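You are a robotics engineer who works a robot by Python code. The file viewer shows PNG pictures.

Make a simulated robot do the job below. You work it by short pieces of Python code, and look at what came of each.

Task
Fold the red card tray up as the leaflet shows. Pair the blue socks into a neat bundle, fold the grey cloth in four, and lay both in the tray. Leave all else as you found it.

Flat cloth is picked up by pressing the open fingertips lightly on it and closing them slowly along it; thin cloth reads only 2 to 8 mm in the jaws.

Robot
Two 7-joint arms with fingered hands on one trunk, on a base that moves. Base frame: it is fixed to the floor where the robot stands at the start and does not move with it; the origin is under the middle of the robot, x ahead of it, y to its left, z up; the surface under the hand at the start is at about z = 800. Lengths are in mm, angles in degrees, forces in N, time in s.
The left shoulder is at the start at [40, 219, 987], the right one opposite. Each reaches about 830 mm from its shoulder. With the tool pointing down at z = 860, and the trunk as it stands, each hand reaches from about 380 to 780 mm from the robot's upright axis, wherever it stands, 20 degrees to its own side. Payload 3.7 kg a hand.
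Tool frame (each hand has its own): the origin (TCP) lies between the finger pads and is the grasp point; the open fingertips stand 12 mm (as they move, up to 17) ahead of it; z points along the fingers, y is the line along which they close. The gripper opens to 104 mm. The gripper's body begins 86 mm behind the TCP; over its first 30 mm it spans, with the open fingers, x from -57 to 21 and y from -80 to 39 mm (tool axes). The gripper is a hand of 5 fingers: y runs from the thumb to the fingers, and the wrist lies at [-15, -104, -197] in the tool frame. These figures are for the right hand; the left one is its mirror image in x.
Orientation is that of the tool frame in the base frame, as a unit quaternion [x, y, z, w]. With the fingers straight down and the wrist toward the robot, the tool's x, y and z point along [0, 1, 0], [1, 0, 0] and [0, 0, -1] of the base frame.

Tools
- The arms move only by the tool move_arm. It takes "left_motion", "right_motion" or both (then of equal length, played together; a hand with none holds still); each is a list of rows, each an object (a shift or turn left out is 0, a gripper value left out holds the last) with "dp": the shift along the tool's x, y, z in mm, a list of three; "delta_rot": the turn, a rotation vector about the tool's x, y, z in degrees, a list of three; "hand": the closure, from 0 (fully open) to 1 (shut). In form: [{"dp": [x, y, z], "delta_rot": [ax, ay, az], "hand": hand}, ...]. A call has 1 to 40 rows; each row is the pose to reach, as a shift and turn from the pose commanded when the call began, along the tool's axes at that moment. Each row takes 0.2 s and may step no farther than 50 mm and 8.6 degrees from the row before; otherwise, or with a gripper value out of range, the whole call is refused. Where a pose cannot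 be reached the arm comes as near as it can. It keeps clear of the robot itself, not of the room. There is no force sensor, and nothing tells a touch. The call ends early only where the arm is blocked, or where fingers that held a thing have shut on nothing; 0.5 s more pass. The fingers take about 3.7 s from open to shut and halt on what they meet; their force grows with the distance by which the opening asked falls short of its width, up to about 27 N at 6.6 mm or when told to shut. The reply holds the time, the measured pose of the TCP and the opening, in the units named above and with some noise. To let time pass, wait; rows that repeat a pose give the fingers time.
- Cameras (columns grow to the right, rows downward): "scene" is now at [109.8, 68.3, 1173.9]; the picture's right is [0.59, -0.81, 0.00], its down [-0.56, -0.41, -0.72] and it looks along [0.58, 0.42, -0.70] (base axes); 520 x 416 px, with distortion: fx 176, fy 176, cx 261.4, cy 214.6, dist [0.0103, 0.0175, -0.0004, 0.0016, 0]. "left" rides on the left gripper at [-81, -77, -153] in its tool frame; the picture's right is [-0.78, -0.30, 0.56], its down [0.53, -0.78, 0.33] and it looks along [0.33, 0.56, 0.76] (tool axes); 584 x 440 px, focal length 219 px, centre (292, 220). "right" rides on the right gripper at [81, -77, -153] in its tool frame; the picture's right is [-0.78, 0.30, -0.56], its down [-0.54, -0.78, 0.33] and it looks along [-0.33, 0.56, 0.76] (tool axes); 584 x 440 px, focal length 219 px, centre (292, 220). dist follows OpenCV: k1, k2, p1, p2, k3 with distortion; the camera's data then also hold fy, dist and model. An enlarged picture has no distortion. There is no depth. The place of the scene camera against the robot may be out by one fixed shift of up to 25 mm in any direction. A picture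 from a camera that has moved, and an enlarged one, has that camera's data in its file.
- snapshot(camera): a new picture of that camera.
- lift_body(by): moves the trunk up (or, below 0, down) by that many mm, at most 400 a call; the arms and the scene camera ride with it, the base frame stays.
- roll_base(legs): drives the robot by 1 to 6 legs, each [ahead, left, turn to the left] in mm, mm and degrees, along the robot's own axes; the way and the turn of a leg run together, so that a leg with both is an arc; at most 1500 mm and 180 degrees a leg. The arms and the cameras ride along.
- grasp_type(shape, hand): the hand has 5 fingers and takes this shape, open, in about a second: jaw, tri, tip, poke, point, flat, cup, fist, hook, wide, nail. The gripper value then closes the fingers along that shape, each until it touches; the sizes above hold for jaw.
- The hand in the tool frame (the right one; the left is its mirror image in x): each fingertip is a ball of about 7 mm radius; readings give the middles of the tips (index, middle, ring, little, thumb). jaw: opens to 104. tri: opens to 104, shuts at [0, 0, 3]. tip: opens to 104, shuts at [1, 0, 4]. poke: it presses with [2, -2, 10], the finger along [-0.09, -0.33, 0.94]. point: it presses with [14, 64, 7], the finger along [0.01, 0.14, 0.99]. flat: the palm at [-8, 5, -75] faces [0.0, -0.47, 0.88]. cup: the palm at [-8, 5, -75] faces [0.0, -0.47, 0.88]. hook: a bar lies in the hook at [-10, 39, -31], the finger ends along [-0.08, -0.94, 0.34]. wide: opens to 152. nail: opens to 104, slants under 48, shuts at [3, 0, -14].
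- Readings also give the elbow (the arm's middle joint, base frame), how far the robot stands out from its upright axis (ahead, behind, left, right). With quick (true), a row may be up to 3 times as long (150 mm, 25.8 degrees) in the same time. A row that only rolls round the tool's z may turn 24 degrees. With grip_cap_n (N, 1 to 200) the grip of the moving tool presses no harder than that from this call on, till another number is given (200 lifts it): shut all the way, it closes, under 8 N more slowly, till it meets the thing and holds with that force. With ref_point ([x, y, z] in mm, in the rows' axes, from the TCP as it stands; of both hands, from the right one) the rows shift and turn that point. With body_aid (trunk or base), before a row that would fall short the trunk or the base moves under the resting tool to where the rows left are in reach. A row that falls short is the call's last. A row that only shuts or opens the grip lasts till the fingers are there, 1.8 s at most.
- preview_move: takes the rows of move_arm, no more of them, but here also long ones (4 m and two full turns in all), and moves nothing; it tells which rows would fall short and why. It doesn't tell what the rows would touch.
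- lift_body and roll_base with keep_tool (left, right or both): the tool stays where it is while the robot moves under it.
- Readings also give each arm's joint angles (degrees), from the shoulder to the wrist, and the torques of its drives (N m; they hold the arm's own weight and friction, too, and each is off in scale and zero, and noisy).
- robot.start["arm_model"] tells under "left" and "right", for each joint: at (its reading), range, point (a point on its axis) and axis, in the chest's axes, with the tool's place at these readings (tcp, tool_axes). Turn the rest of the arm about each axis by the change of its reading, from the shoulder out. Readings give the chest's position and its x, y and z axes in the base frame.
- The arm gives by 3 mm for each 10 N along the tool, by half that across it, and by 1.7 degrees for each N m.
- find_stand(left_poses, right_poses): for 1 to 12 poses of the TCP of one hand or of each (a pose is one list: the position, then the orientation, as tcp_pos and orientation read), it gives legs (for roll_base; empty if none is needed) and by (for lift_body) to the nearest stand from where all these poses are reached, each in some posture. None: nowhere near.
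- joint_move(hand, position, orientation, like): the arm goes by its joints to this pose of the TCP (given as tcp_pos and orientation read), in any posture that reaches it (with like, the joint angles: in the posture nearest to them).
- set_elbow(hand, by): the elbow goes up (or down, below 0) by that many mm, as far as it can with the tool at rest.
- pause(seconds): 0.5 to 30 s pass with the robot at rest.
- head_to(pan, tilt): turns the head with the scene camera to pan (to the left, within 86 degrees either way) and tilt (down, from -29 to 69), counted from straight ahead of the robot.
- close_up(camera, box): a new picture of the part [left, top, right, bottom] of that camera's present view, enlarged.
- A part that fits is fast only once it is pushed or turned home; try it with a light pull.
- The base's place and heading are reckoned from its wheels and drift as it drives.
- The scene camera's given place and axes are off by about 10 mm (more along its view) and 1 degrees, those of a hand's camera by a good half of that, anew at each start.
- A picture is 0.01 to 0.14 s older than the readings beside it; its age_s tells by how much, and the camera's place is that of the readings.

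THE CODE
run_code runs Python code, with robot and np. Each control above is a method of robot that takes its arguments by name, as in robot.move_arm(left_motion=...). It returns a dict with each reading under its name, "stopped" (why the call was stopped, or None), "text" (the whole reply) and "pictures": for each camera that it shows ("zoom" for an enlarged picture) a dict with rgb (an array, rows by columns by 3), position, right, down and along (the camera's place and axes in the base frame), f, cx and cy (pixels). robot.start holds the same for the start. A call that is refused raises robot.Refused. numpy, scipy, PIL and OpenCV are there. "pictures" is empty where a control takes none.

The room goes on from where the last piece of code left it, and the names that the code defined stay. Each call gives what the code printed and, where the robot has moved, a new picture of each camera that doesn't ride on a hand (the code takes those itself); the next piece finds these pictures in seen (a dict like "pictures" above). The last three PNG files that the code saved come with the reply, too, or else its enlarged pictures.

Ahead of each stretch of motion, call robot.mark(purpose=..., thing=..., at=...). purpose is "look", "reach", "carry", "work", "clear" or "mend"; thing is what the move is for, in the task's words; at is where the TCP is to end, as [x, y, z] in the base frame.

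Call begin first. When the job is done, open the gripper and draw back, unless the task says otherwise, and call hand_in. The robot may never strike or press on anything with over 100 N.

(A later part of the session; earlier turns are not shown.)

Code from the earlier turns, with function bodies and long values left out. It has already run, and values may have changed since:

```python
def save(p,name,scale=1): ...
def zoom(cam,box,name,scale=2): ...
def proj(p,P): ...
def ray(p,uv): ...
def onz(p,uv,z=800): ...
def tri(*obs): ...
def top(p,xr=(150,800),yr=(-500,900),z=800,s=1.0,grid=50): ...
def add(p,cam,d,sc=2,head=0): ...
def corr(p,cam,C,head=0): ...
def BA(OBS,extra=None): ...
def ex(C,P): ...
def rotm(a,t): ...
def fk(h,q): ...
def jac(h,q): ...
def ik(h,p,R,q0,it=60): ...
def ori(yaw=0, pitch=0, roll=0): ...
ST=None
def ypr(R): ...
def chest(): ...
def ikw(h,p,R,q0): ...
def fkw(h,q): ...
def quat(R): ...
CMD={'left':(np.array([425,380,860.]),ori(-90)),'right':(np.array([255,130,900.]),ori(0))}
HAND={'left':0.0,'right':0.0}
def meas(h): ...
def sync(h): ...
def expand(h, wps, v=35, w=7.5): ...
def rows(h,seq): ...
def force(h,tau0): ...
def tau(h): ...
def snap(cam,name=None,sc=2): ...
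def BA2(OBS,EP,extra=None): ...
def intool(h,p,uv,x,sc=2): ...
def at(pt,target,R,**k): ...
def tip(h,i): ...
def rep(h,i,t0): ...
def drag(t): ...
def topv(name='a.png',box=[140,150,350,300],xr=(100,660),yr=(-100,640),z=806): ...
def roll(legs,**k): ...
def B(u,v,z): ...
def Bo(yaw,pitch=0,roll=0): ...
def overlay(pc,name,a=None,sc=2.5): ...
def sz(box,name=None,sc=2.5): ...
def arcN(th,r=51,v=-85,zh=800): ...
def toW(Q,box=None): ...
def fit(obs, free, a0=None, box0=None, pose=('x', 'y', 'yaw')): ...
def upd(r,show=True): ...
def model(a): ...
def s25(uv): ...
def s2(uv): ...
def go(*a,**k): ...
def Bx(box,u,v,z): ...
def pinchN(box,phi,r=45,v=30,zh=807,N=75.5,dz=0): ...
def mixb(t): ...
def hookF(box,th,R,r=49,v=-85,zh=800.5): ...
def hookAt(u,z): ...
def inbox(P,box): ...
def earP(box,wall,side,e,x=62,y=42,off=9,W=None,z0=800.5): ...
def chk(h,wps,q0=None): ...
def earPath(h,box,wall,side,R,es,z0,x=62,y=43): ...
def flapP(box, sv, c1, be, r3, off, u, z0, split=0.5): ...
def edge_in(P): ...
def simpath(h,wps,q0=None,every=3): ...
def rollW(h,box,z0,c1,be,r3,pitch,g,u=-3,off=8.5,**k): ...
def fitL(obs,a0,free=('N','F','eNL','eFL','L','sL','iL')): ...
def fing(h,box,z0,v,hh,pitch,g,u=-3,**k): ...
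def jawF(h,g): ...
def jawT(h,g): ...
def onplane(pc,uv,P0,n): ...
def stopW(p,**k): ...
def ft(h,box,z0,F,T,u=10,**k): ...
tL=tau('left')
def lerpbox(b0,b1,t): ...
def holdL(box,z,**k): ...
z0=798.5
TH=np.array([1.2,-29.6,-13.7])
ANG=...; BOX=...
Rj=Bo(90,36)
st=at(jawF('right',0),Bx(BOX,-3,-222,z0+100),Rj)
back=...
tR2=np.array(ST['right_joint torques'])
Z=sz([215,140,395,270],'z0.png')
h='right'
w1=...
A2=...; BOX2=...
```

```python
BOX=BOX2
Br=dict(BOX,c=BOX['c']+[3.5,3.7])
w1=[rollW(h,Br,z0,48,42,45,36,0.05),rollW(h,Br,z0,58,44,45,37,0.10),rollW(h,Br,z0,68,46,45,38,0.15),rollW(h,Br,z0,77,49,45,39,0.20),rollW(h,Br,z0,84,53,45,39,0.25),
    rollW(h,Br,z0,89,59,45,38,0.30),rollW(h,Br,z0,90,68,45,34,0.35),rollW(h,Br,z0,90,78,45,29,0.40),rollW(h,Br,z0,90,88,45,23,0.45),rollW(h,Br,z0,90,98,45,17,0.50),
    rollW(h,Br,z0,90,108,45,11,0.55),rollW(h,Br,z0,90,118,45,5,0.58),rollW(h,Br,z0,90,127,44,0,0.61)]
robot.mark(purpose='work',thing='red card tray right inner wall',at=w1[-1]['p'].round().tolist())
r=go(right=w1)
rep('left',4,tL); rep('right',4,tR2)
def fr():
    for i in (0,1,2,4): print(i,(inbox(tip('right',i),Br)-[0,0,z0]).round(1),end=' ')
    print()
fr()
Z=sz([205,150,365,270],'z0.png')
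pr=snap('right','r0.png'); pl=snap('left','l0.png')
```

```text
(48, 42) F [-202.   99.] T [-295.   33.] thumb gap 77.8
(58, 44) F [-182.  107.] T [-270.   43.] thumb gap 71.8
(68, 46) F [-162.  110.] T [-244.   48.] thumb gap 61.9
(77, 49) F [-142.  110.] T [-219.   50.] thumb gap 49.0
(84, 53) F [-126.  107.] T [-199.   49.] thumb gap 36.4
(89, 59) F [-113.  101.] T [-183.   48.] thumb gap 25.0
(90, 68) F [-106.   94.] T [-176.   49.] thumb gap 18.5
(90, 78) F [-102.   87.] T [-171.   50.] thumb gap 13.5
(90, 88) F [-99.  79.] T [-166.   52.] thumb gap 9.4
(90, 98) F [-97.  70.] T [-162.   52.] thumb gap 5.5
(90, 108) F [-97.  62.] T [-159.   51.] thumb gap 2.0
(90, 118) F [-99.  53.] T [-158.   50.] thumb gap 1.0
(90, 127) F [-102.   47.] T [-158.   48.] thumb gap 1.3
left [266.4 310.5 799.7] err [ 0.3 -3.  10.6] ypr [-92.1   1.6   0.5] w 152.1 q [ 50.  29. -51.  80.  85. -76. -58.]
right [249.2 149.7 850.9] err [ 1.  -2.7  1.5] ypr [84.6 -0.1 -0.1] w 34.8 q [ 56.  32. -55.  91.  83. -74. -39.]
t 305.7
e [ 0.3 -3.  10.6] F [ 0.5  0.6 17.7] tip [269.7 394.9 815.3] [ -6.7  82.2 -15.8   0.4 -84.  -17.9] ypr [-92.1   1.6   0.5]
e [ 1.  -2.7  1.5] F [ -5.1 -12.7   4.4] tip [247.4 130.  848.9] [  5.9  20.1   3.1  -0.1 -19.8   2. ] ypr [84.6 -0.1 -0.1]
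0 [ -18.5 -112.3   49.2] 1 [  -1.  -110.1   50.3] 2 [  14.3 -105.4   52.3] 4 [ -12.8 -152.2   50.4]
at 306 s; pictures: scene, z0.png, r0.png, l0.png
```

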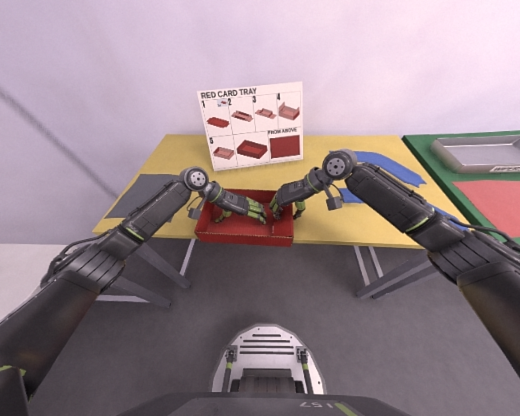

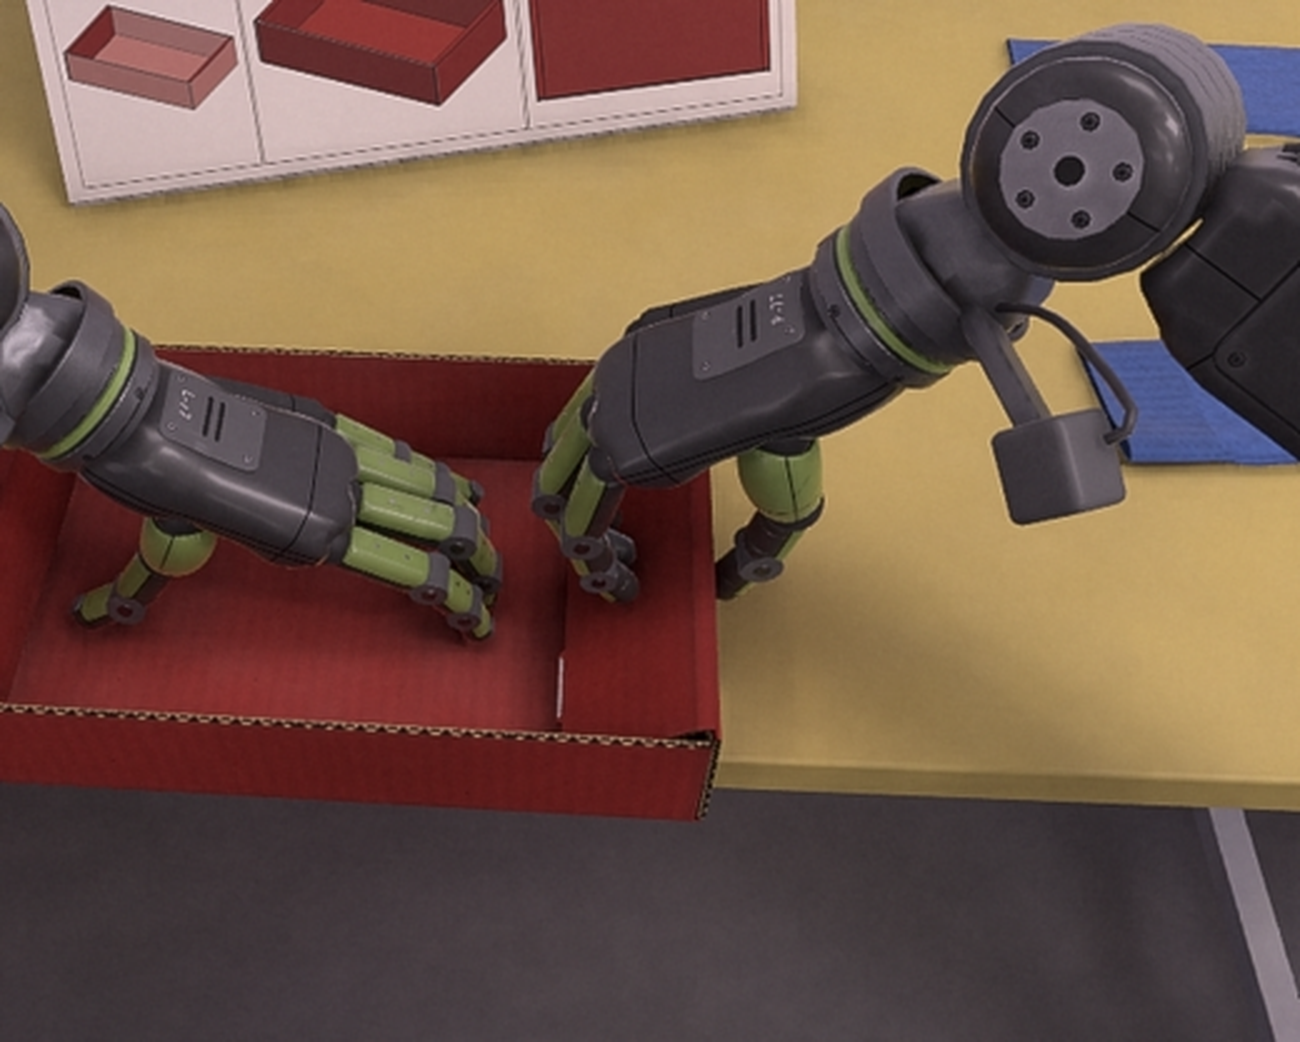

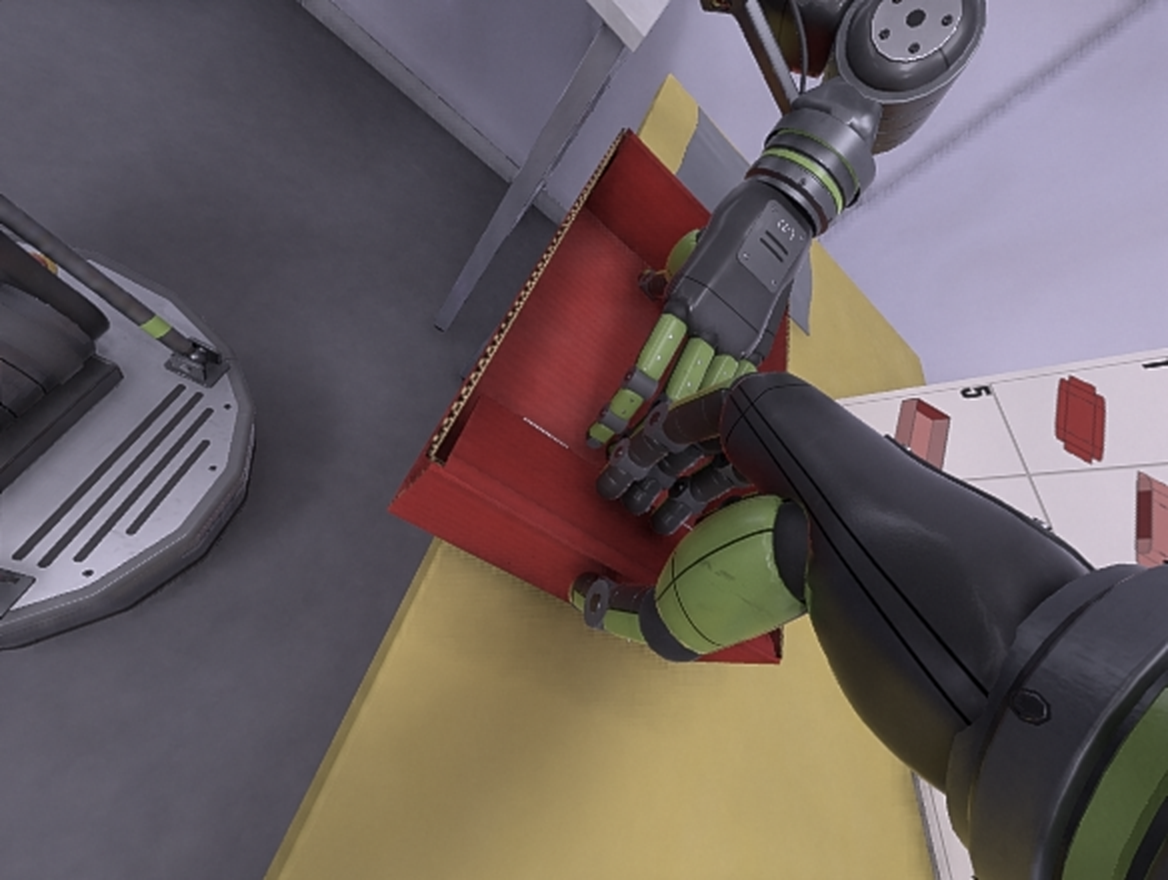

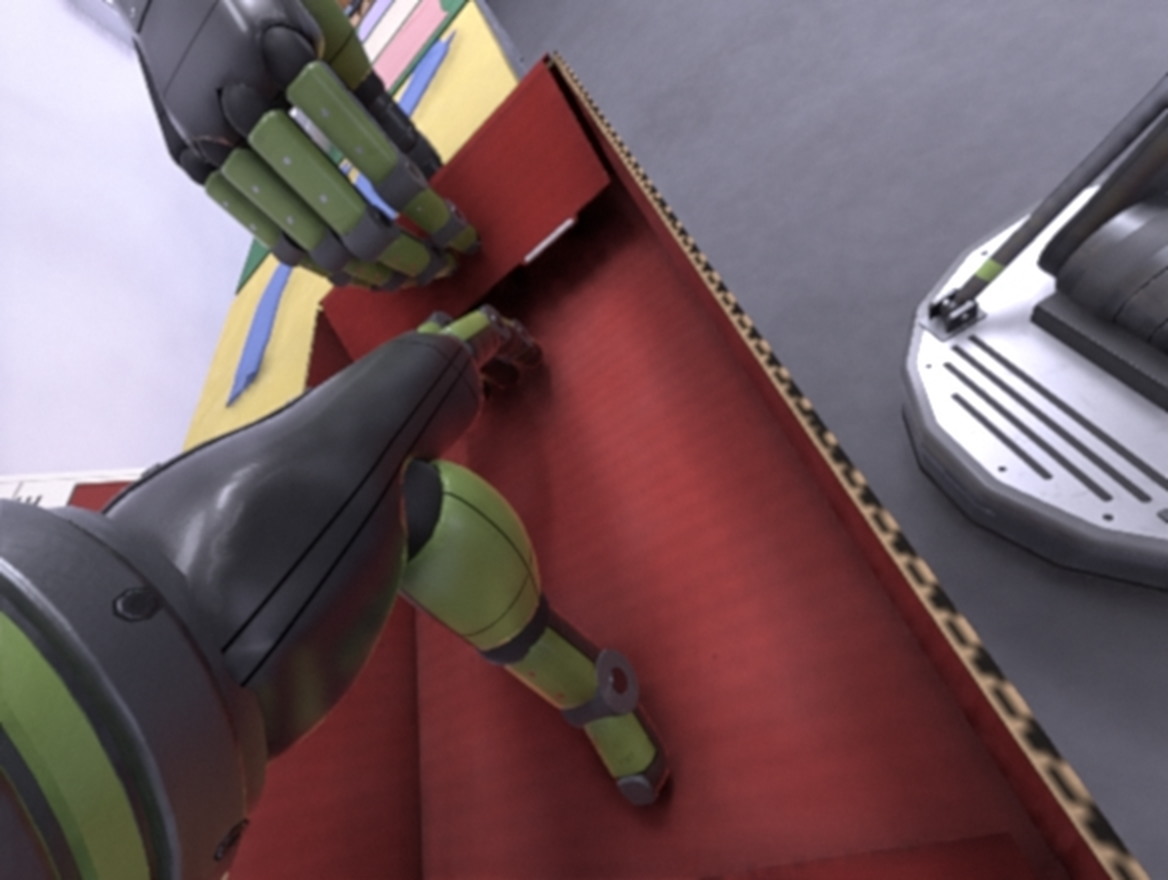

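```python
Fm=np.array([-11,21,3.]); 
def fa(v,hh,pitch,F=None,**k):
    F=Fm if F is None else F
    R=ori(Br['yaw']+90,pitch,0); w=at(F,Bx(Br,-3,-v,z0+hh),R,**k)
    print('T',(inbox(w['p']+R@np.array([0,-F[1]+1,2]),Br)-[0,0,z0]).round(1)); return w
w2=[fa(112,43,-4),fa(113,38,-8),fa(114.5,34,-12),fa(116,30,-15),fa(118,27,-18)]
r=go(right=w2)
rep('left',4,tL); rep('right',4,tR2); fr()
Z=sz([205,150,365,270],'z0.png')
pr=snap('right','r0.png'); pl=zoom('left',[140,10,340,190],'l0.png')
```

```text
T [ -14.  -152.8   46.9]
T [ -14.  -153.5   44.7]
T [ -14.  -154.4   43.5]
T [ -14.  -155.3   41.6]
T [ -14.  -156.7   40.6]
left [266.4 311.1 799.4] err [ 0.3 -2.4 10.3] ypr [-91.8   1.6   0.4] w 152.1 q [ 50.  29. -51.  80.  85. -76. -57.]
right [248.8 147.9 837.4] err [1.3 2.7 2.6] ypr [ 84.8 -17.9  -0.4] w 41.7 q [ 64.  26. -65.  88.  75. -84. -30.]
t 307.8
e [ 0.3 -2.4 10.3] F [ 0.6 -1.9 17.5] tip [269.4 395.5 815. ] [ -6.7  82.2 -15.8   0.4 -84.  -17.9] ypr [-91.8   1.6   0.4]
e [1.3 2.7 2.6] F [-4.3 -0.8 -0.4] tip [246.  120.3 842.7] [  6.4  27.6   4.1   0.3 -28.    3.5] ypr [ 84.8 -17.9  -0.4]
0 [ -19.3 -109.3   26.5] 1 [  -2.  -107.5   26. ] 2 [  13.6 -108.4   30.9] 4 [ -13.3 -162.    44.2]
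at 308 s; pictures: scene, z0.png, r0.png, l0.png
```

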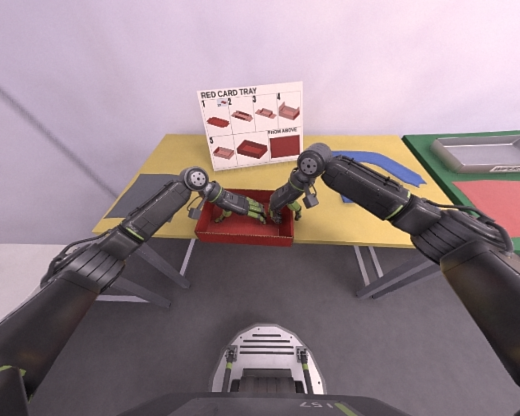

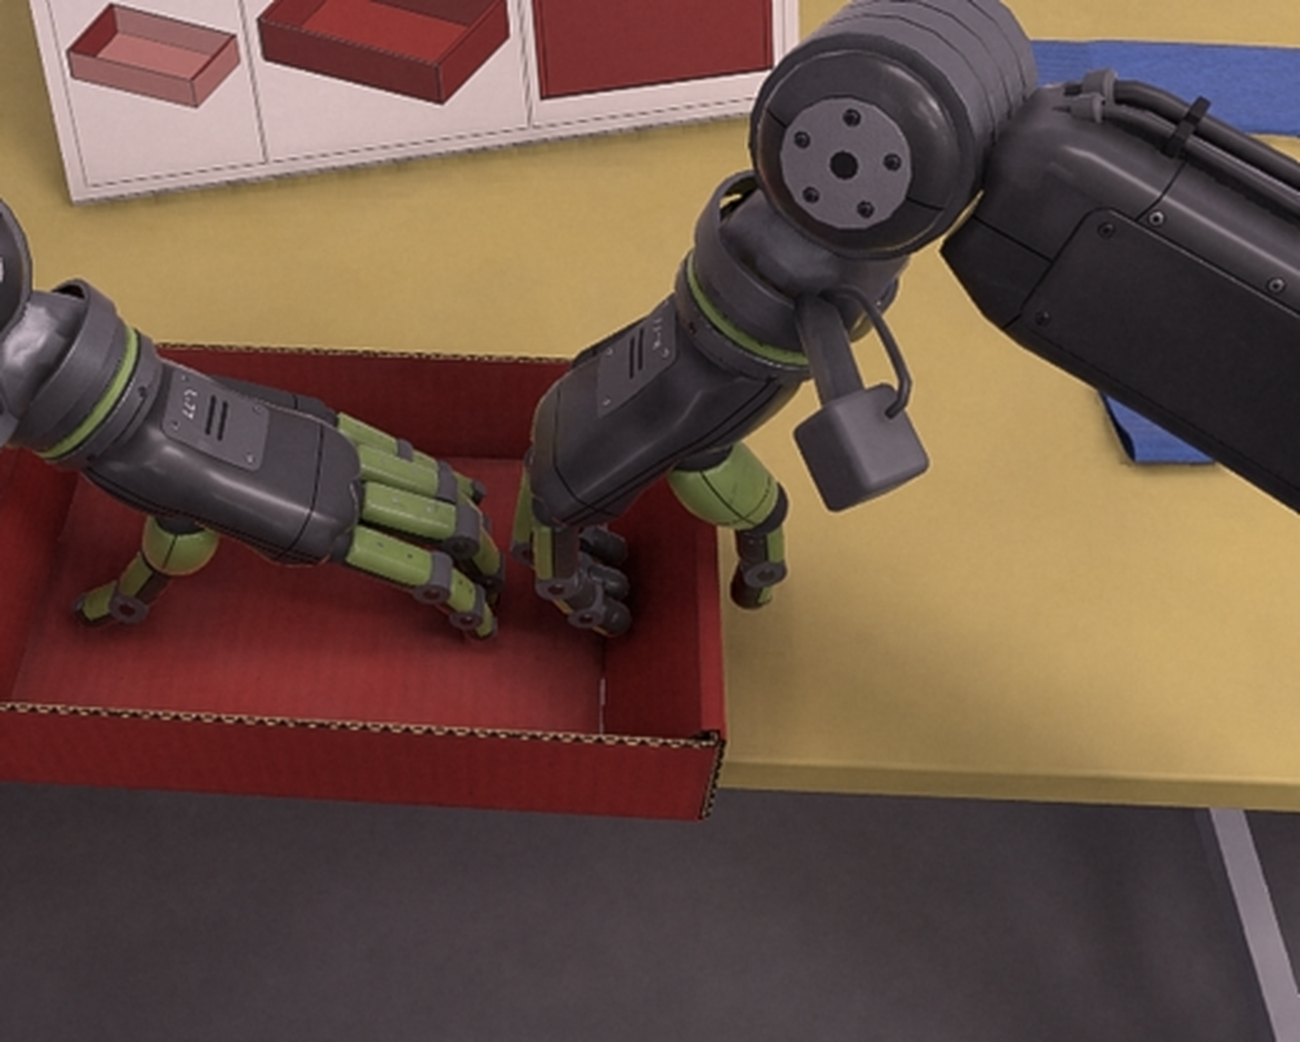

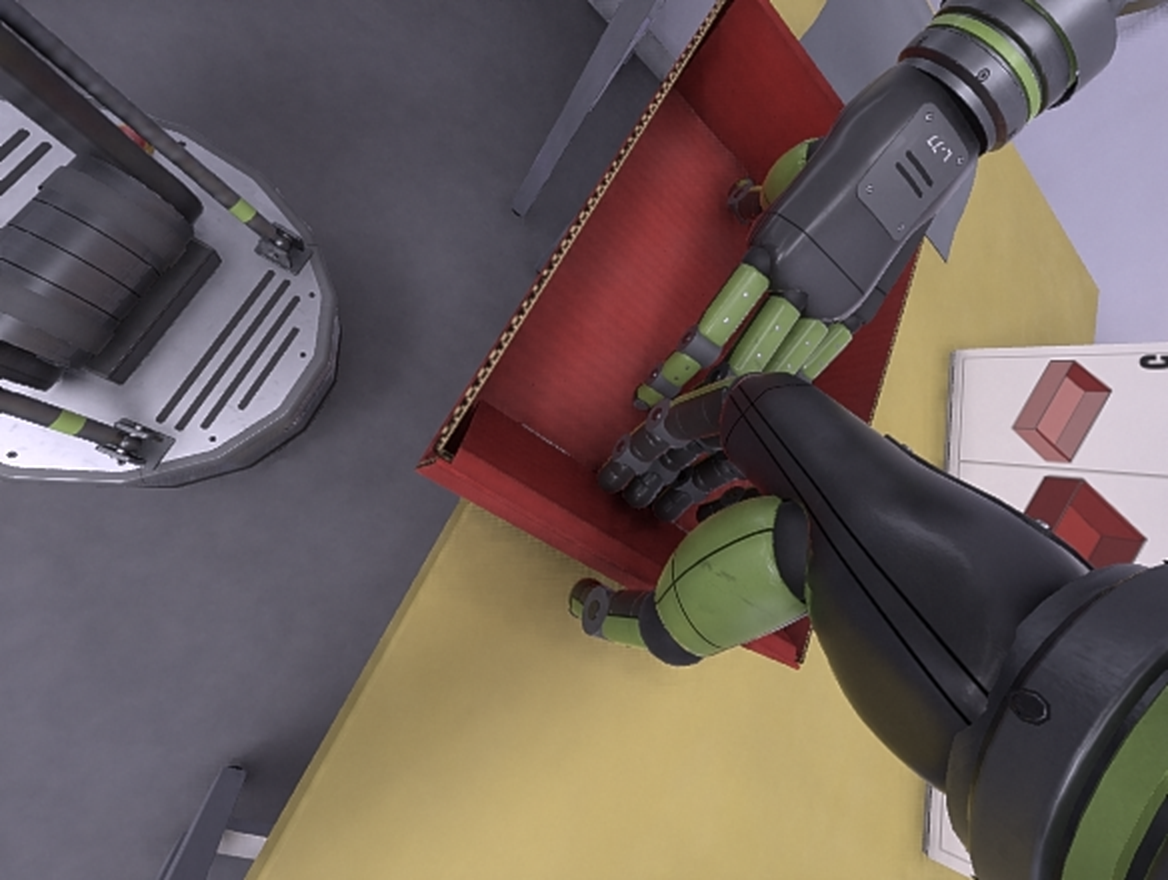

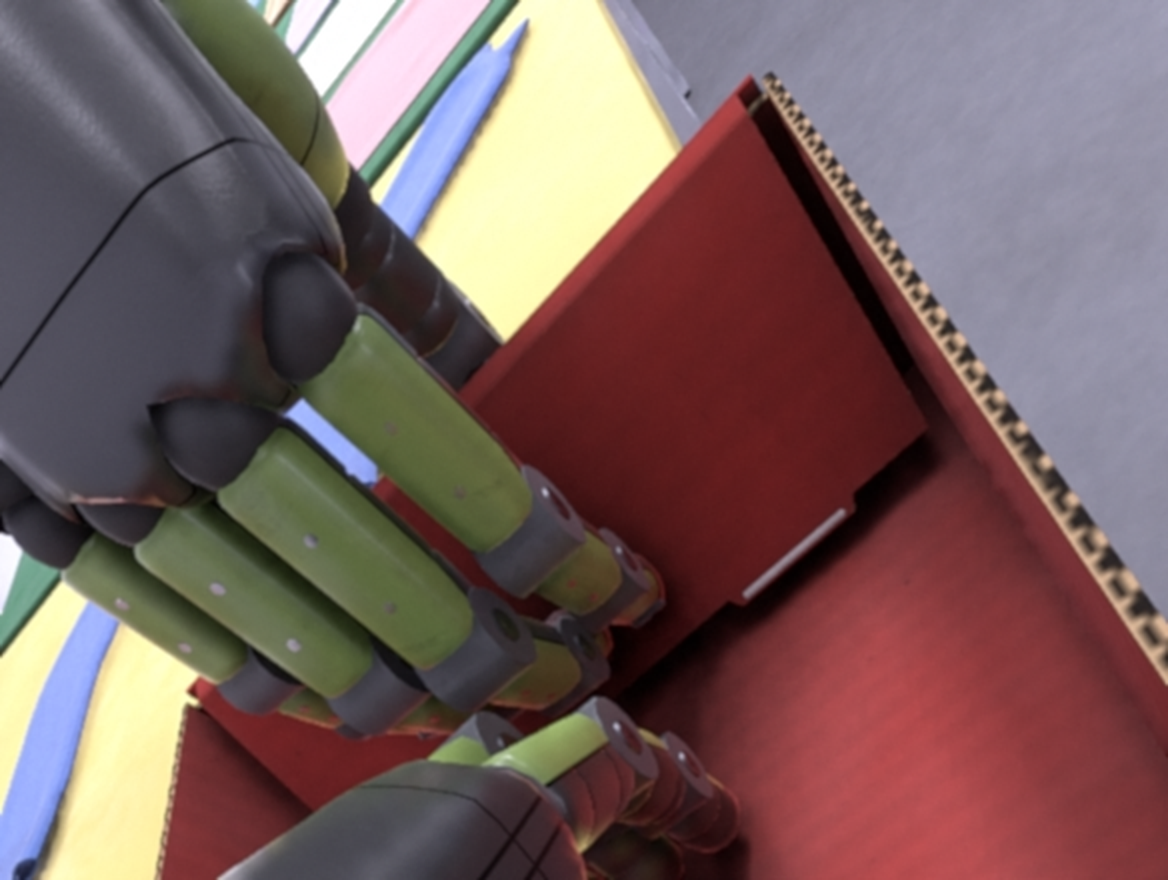

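```python
Rp=ori(Br['yaw']+90,-18,0)
w3=[dict(p=Bx(Br,-14,-v,z0+hh),R=Rp,g=g,n=1) for v,hh,g in ((136,36.5,.66),(137.5,36,.71),(139.5,35.5,.76),(142,35,.81),(144.5,34.5,.86),(146.5,34,.91),(148.5,34,.96),(150,34,1.0),(151,34,1.0))]
r=go(right=w3)
rep('left',4,tL); rep('right',4,tR2); fr()
Z=sz([205,150,365,270],'z0.png')
pr=snap('right','r0.png'); pl=zoom('left',[140,10,340,190],'l0.png')
```

```text
left [266.3 311.5 799.4] err [ 0.2 -2.  10.3] ypr [-92.    1.5   0.4] w 152.1 q [ 50.  28. -51.  80.  85. -76. -57.]
right [247.5 138.6 834.4] err [1.2 7.3 1.9] ypr [ 85.1 -17.6  -0.4] w 31.5 q [ 63.  27. -65.  89.  75. -83. -32.]
t 310.0
e [ 0.2 -2.  10.3] F [ 0.5 -2.8 17.5] tip [268.9 396.2 813.3] [ -6.7  82.2 -15.8  -0.2 -84.4 -16.1] ypr [-92.    1.5   0.4]
e [1.2 7.3 1.9] F [-2.6  6.5 -1.3] tip [245.  121.6 837.5] [  6.1  25.4   4.2   1.  -17.3   2.2] ypr [ 85.1 -17.6  -0.4]
0 [ -19.6 -120.7   24.2] 1 [  -2.5 -119.9   24.7] 2 [  14.9 -121.4   28.4] 4 [ -14.4 -160.8   39. ]
at 311 s; pictures: scene, z0.png, r0.png, l0.png
```

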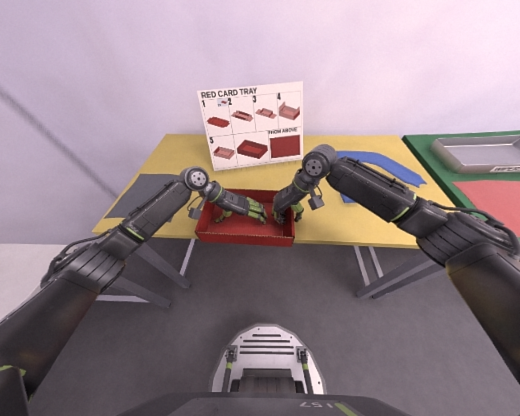

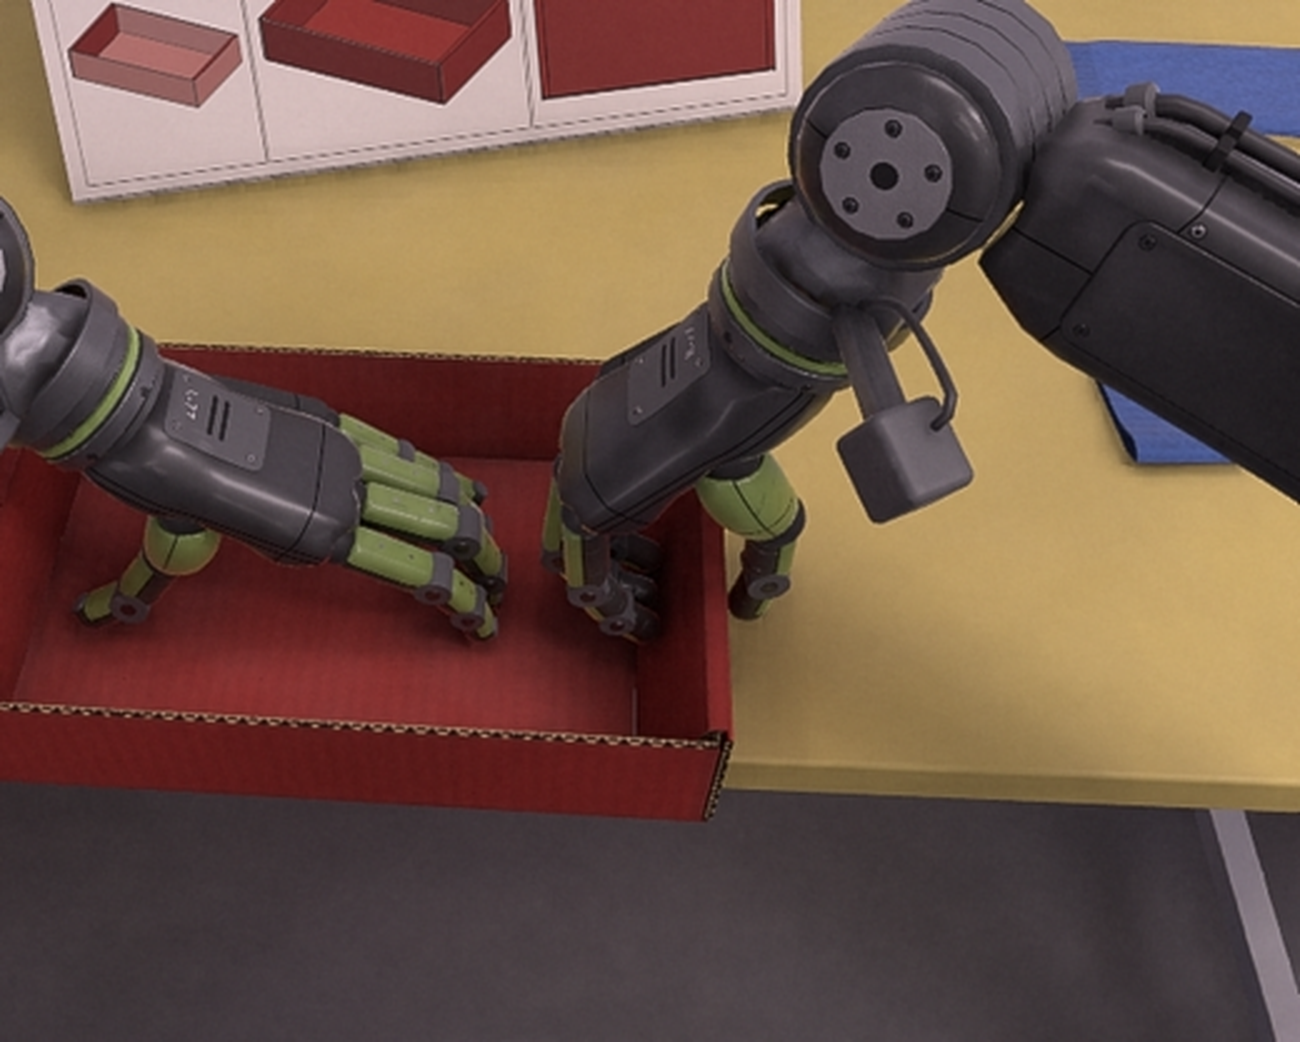

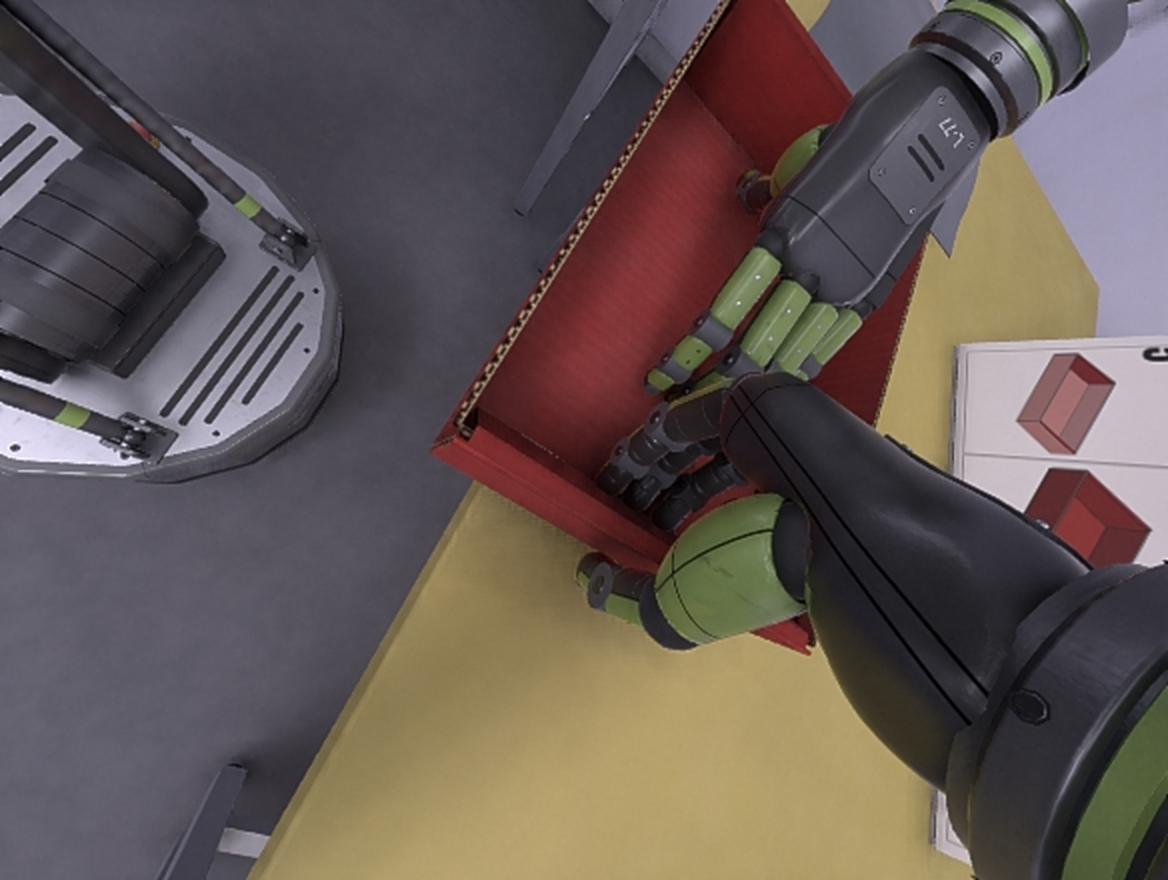

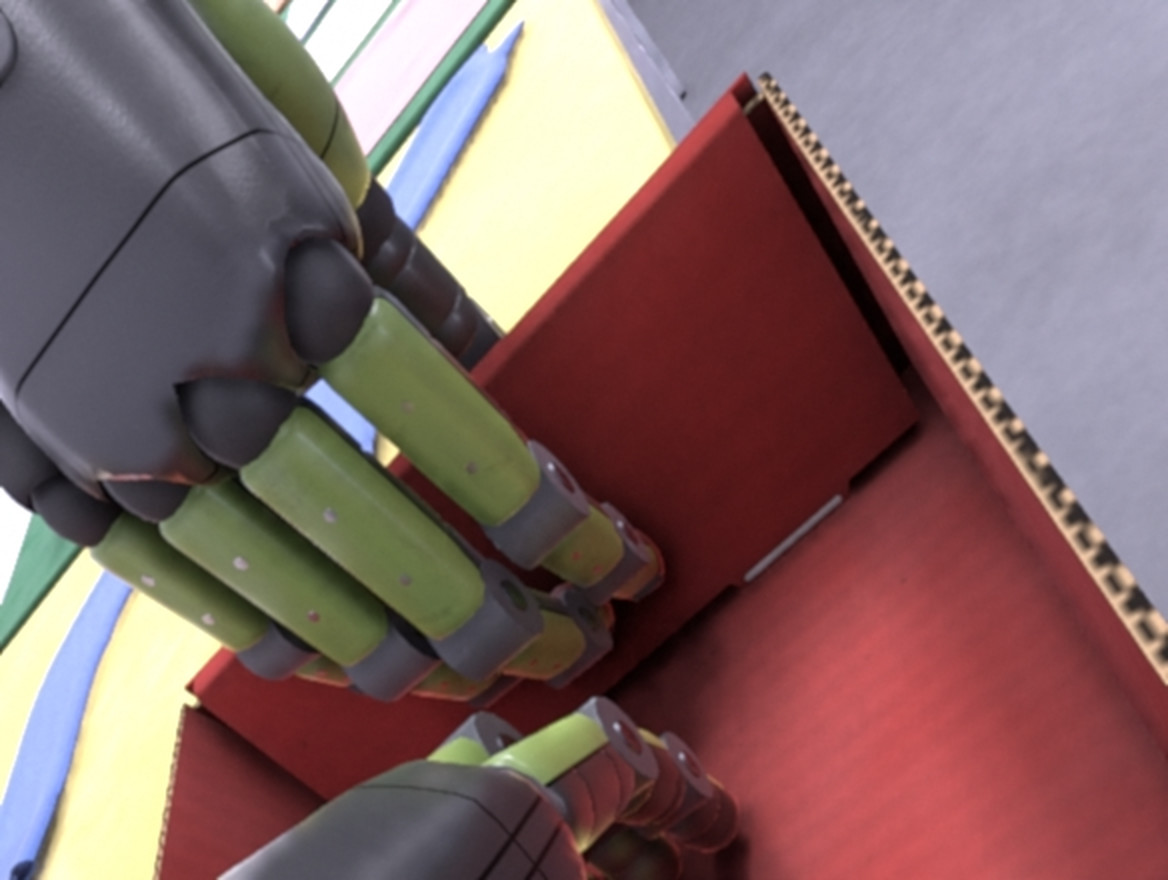

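```python
w4=[dict(p=Bx(Br,-14,-v,z0+hh),R=Rp,g=1.0,n=1) for v,hh in ((153,35),(155,36),(157,37),(159,37),(160,37),(160,37))]
r=go(right=w4)
rep('left',4,tL); rep('right',4,tR2); fr()
Z=sz([205,150,365,270],'z0.png')
pr=snap('right','r0.png'); pl=zoom('left',[140,10,340,190],'l0.png')
```

```text
left [266.8 308.4 800.2] err [ 0.7 -5.1 11.1] ypr [-92.    1.4   0.5] w 151.8 q [ 50.  28. -51.  80.  84. -76. -56.]
right [246.3 129.2 836.6] err [0.8 6.9 1.1] ypr [ 85.1 -17.5  -0.3] w 32.7 q [ 63.  29. -64.  90.  76. -84. -32.]
t 314.5
e [ 0.7 -5.1 11.1] F [ 1.4 -7.4 17.7] tip [269.7 391.5 813.1] [ -6.7  82.2 -15.8   0.2 -82.8 -14.9] ypr [-92.    1.4   0.5]
e [0.8 6.9 1.1] F [-2.7  8.5 -3.4] tip [243.8 112.2 839.7] [  5.6  27.3   4.3   1.  -17.3   2.2] ypr [ 85.1 -17.5  -0.3]
0 [ -19.5 -128.4   25.8] 1 [  -2.9 -128.1   25.5] 2 [  14.3 -129.1   31.1] 4 [ -14.8 -170.3   41.2]
at 315 s; pictures: scene, z0.png, r0.png, l0.png
```

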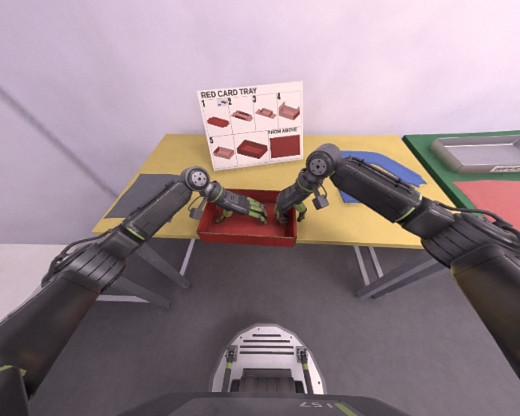

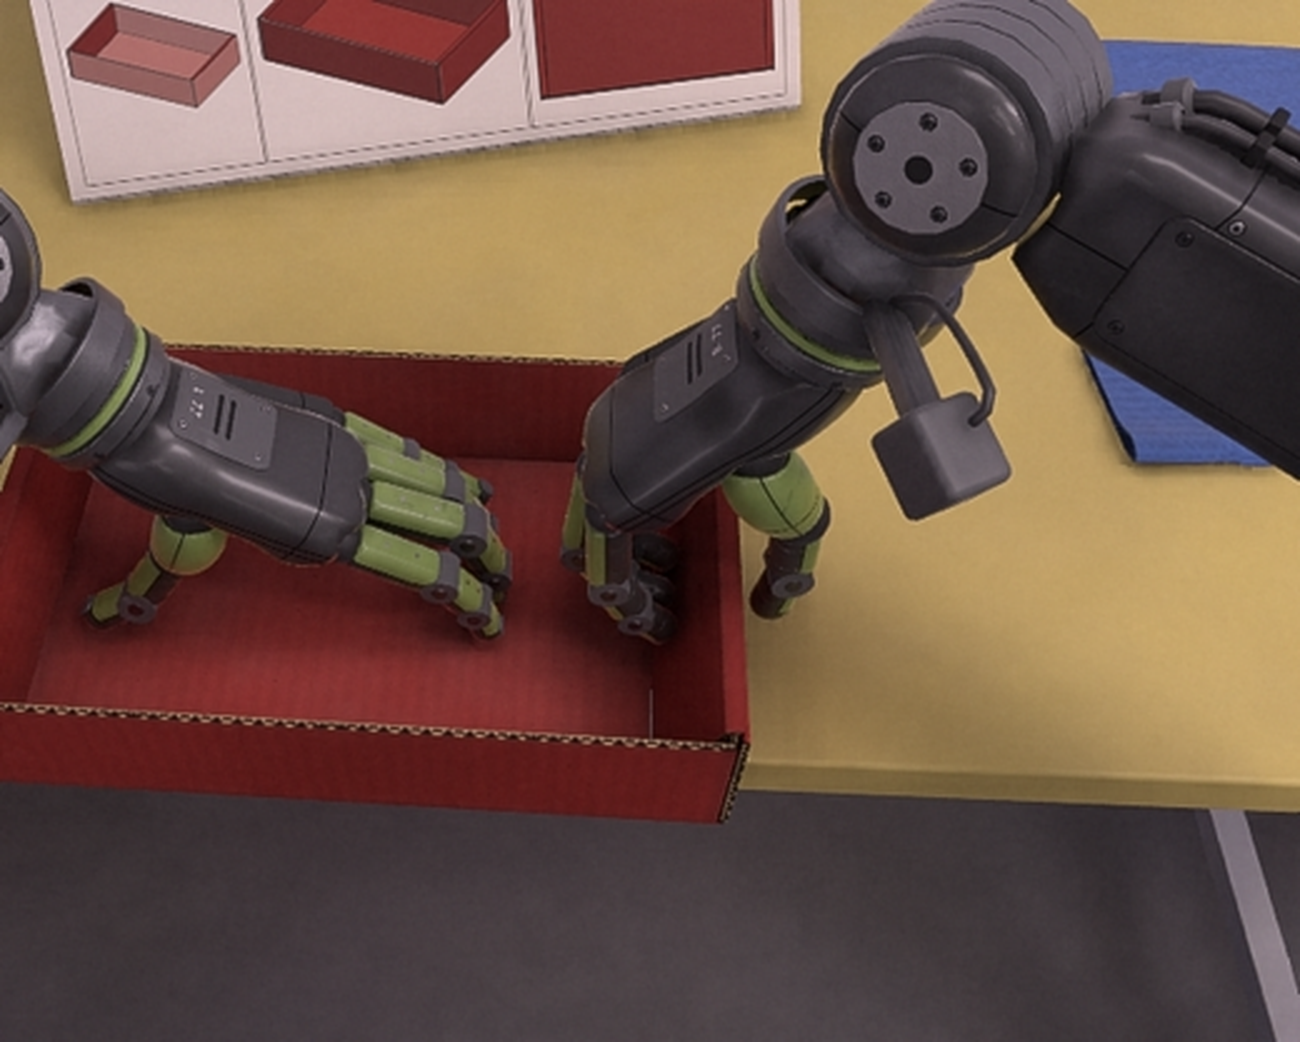

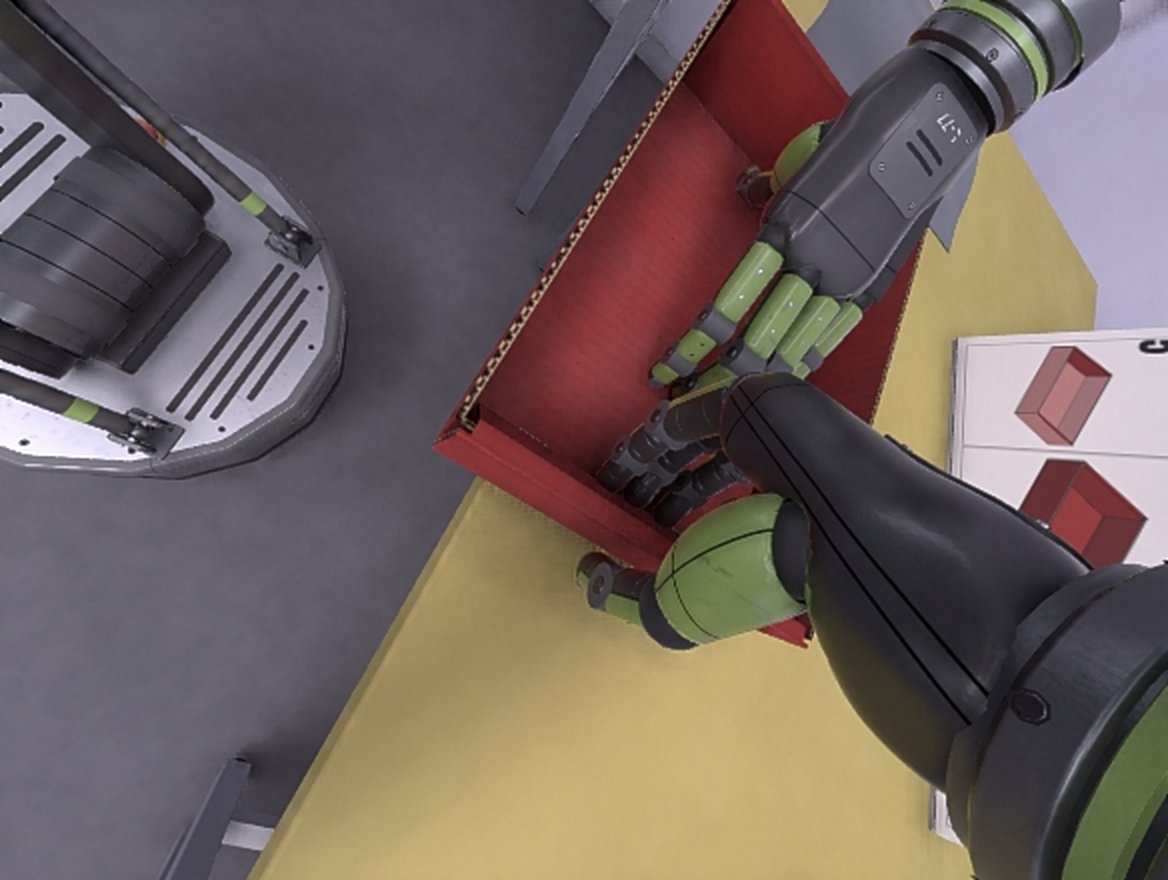

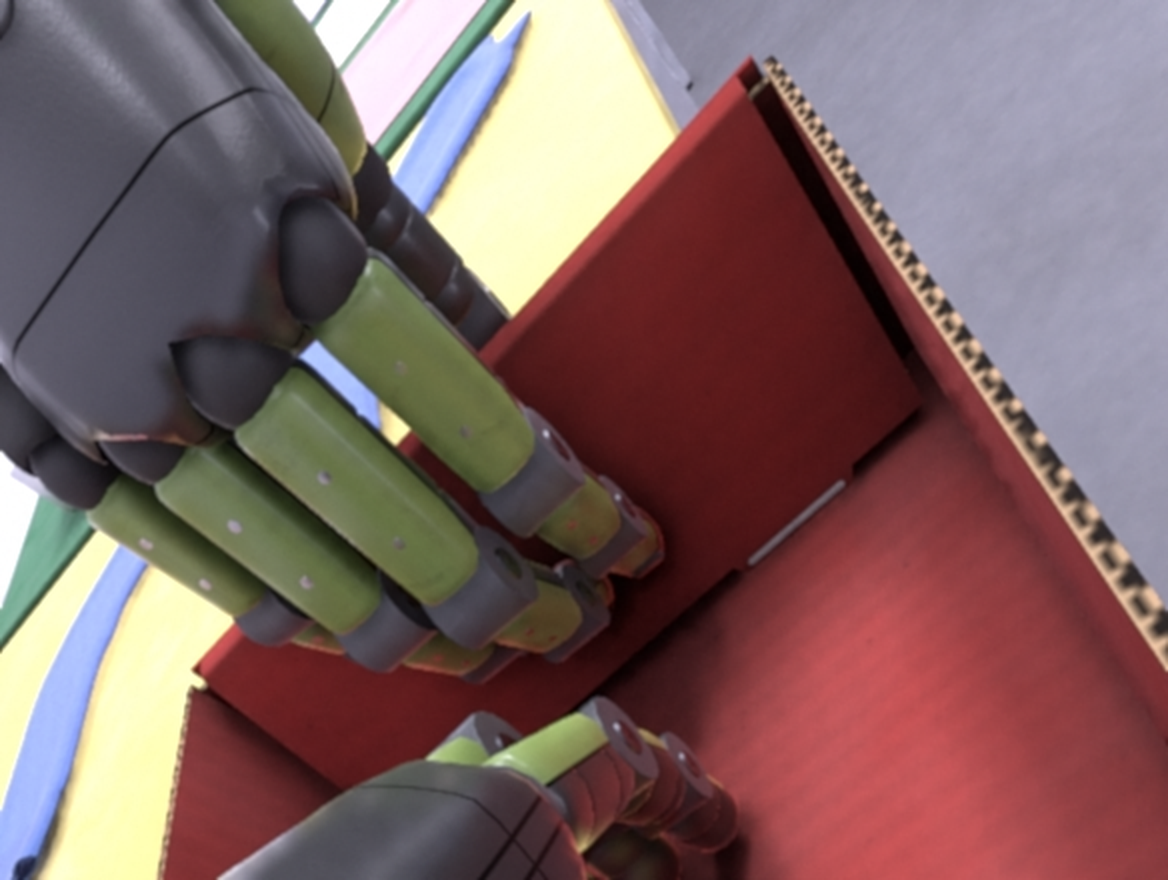

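```python
print(np.array(ST['right_fingertips']))
print(r['text'])
Z2=sz([255,195,315,255],'z1.png')
```

```text
[[  5.6  27.3   4.3]
 [-11.   27.6   4.6]
 [-28.2  25.   -0.4]
 [-43.4  20.5 -11.4]
 [  1.  -17.3   2.2]]
time_s: 314.5
left_tcp_pos: [266.8, 308.4, 800.2]
left_orientation: [1.0, -0.017, 0.004, 0.012]
left_width: 151.8
left_shape: wide
left_fingertips: [[-6.7, 82.2, -15.8], [11.8, 83.4, -13.0], [27.4, 82.6, -17.2], [46.0, 79.1, -37.8], [0.2, -82.8, -14.9]]
left_joint angles: [50.5, 28.4, -51.2, 80.0, 84.3, -75.8, -56.5]
left_joint torques: [7.42, 7.7, 1.39, -3.29, -2.24, -1.24, -0.19]
left_elbow: [41.1, 580.1, 964.0]
right_tcp_pos: [246.3, 129.2, 836.6]
right_orientation: [0.042, 0.987, -0.152, -0.004]
right_width: 32.7
right_shape: jaw
right_fingertips: [[5.6, 27.3, 4.3], [-11.0, 27.6, 4.6], [-28.2, 25.0, -0.4], [-43.4, 20.5, -11.4], [1.0, -17.3, 2.2]]
right_joint angles: [62.6, 28.7, -64.4, 89.5, 75.7, -83.7, -32.1]
right_joint torques: [14.42, 7.08, 5.31, 1.24, -0.99, -1.77, 0.02]
right_elbow: [65.9, -131.9, 1013.1]
right joints allow a turn about the tool's z of: [100.0, -130.0]
trunk travel left (down, up): [-375.0, 97.0]
robot x, y, heading: [-232.7, 223.9, -0.2]
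stands out: [560.0, 360.0, 440.0, 430.0]
chest position: [-229.4, 226.2, 1136.4]
chest axes: [[1.0, -0.0061, -0.0009], [0.0061, 1.0, -0.0005], [0.0009, 0.0005, 1.0]]
head pan, tilt: [-0.1, 52.0]
at 317 s; pictures: z1.png
```

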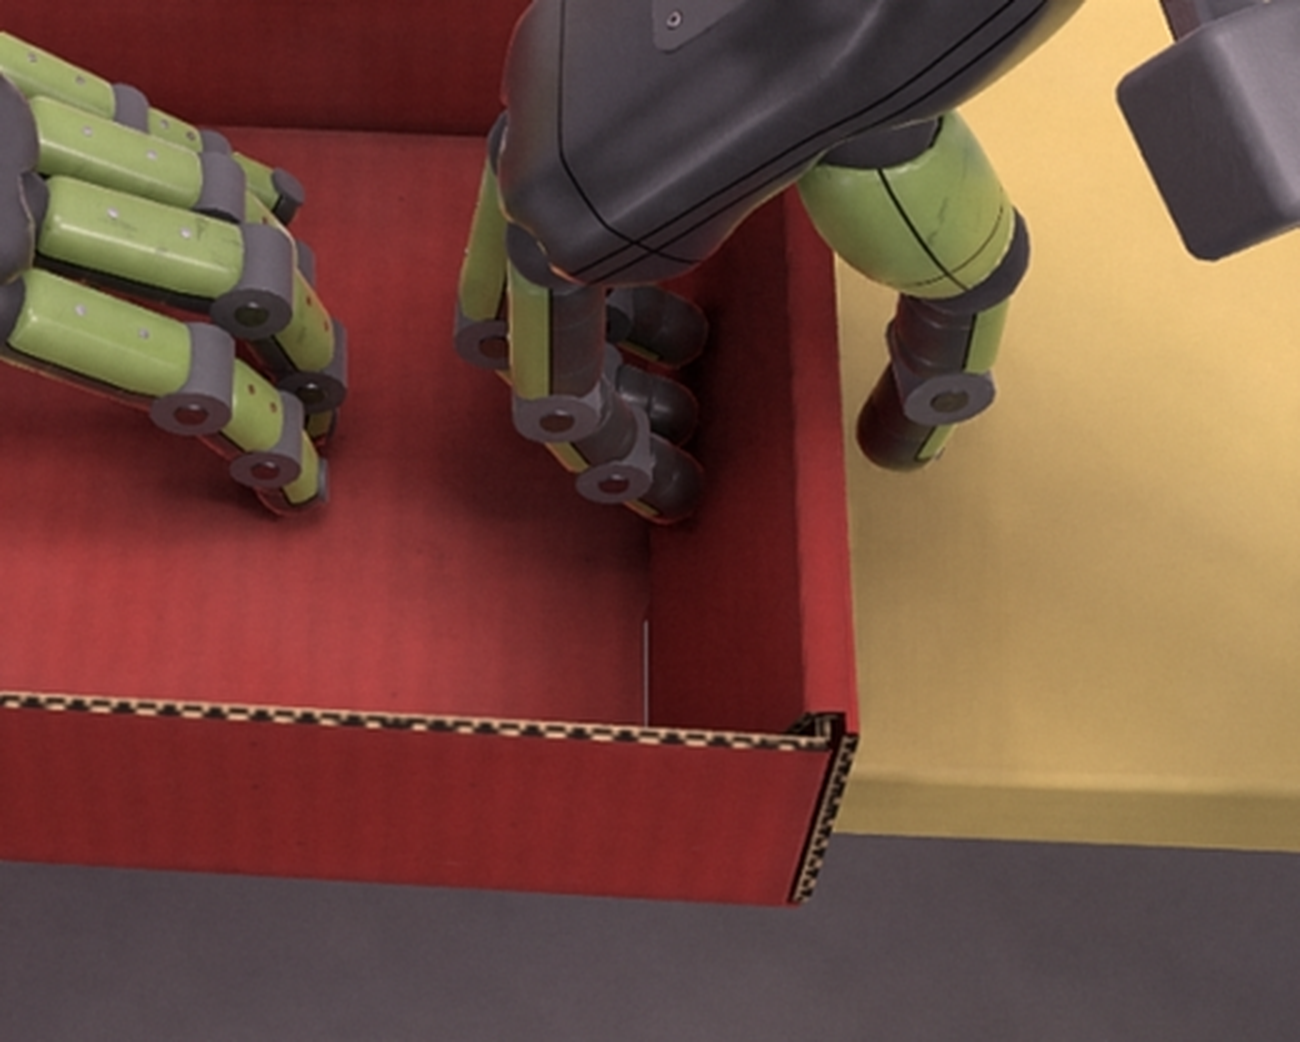

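```python
BOX,A2=fit([(Z2,2.5,{('N',0):(790,903),('N',3):(828,745)}),(Z,2.5,{('N',0):(718,822),('N',3):(737,745)})],[],A2,BOX,pose=('x','y'))
Br=dict(BOX,c=BOX['c']+[3.5,3.7]); fr()
pl0=CMD['left'][0].copy()
w5=[dict(p=Bx(Br,-14,-v,z0+hh),R=Rp,g=g,n=1) for v,hh,g in ((146,35,0.68),(142,30,0.68),(141,27,0.76),(141,27,0.84),(142,27,0.92),(143,27.5,1.0),(145,28.5,1.0),(147,29.5,1.0),(149,30.5,1),(151,31.5,1),(153,32,1))]
lw=[dict(p=pl0+[0,0,-6],n=4),dict(p=pl0+[0.3,3,-6],n=7)]
r=go(right=w5,left=lw)
rep('left',4,tL); rep('right',4,tR2); fr()
Z2=sz([255,195,315,255],'z1.png')
pl=zoom('left',[140,10,340,190],'l0.png')
```

```text
rms px 2.62 {'c': [269.1, 271.0], 'yaw': -5.0, 'z': 802.8} {'N': 87.5, 'eNL': 90.0, 'eNR': 77.3, 'leaf': 0.0, 'F': 88.0, 'eFL': 90.0, 'eFR': 78.5, 'L': 90.0, 'sL': 90.0, 'iL': 90.0, 'R': 43.3, 'sR': 8.9, 'iR': 22.8}
0 [ -19.1 -122.5   25.8] 1 [  -2.5 -122.3   25.5] 2 [  14.7 -123.2   31.1] 4 [ -14.4 -164.4   41.2] 
left [267.5 309.3 799.1] err [ 1.1 -7.2 16. ] ypr [-91.5   1.7   0.7] w 152.1 q [ 50.  29. -51.  80.  84. -75. -57.]
right [245.9 128.  828.7] err [ 0.6  4.5 -1.8] ypr [ 85.1 -17.7  -0.2] w 22.5 q [ 62.  29. -65.  89.  75. -83. -33.]
t 321.9
e [ 1.1 -7.2 16. ] F [ 0.6 -7.3 26.3] tip [269.8 393.8 814.1] [ -6.7  82.2 -15.8   0.3 -84.  -17.5] ypr [-91.5   1.7   0.7]
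e [ 0.6  4.5 -1.8] F [-1.2  5.5 -8.2] tip [243.7 121.4 830.8] [ 5.7 19.9  3.8  1.6 -7.1  0.1] ypr [ 85.1 -17.7  -0.2]
0 [ -19.5 -130.7   20.5] 1 [  -3.5 -130.1   20. ] 2 [  12.8 -130.2   23.9] 4 [ -15.3 -155.3   32.3]
at 322 s; pictures: scene, z1.png, l0.png
```

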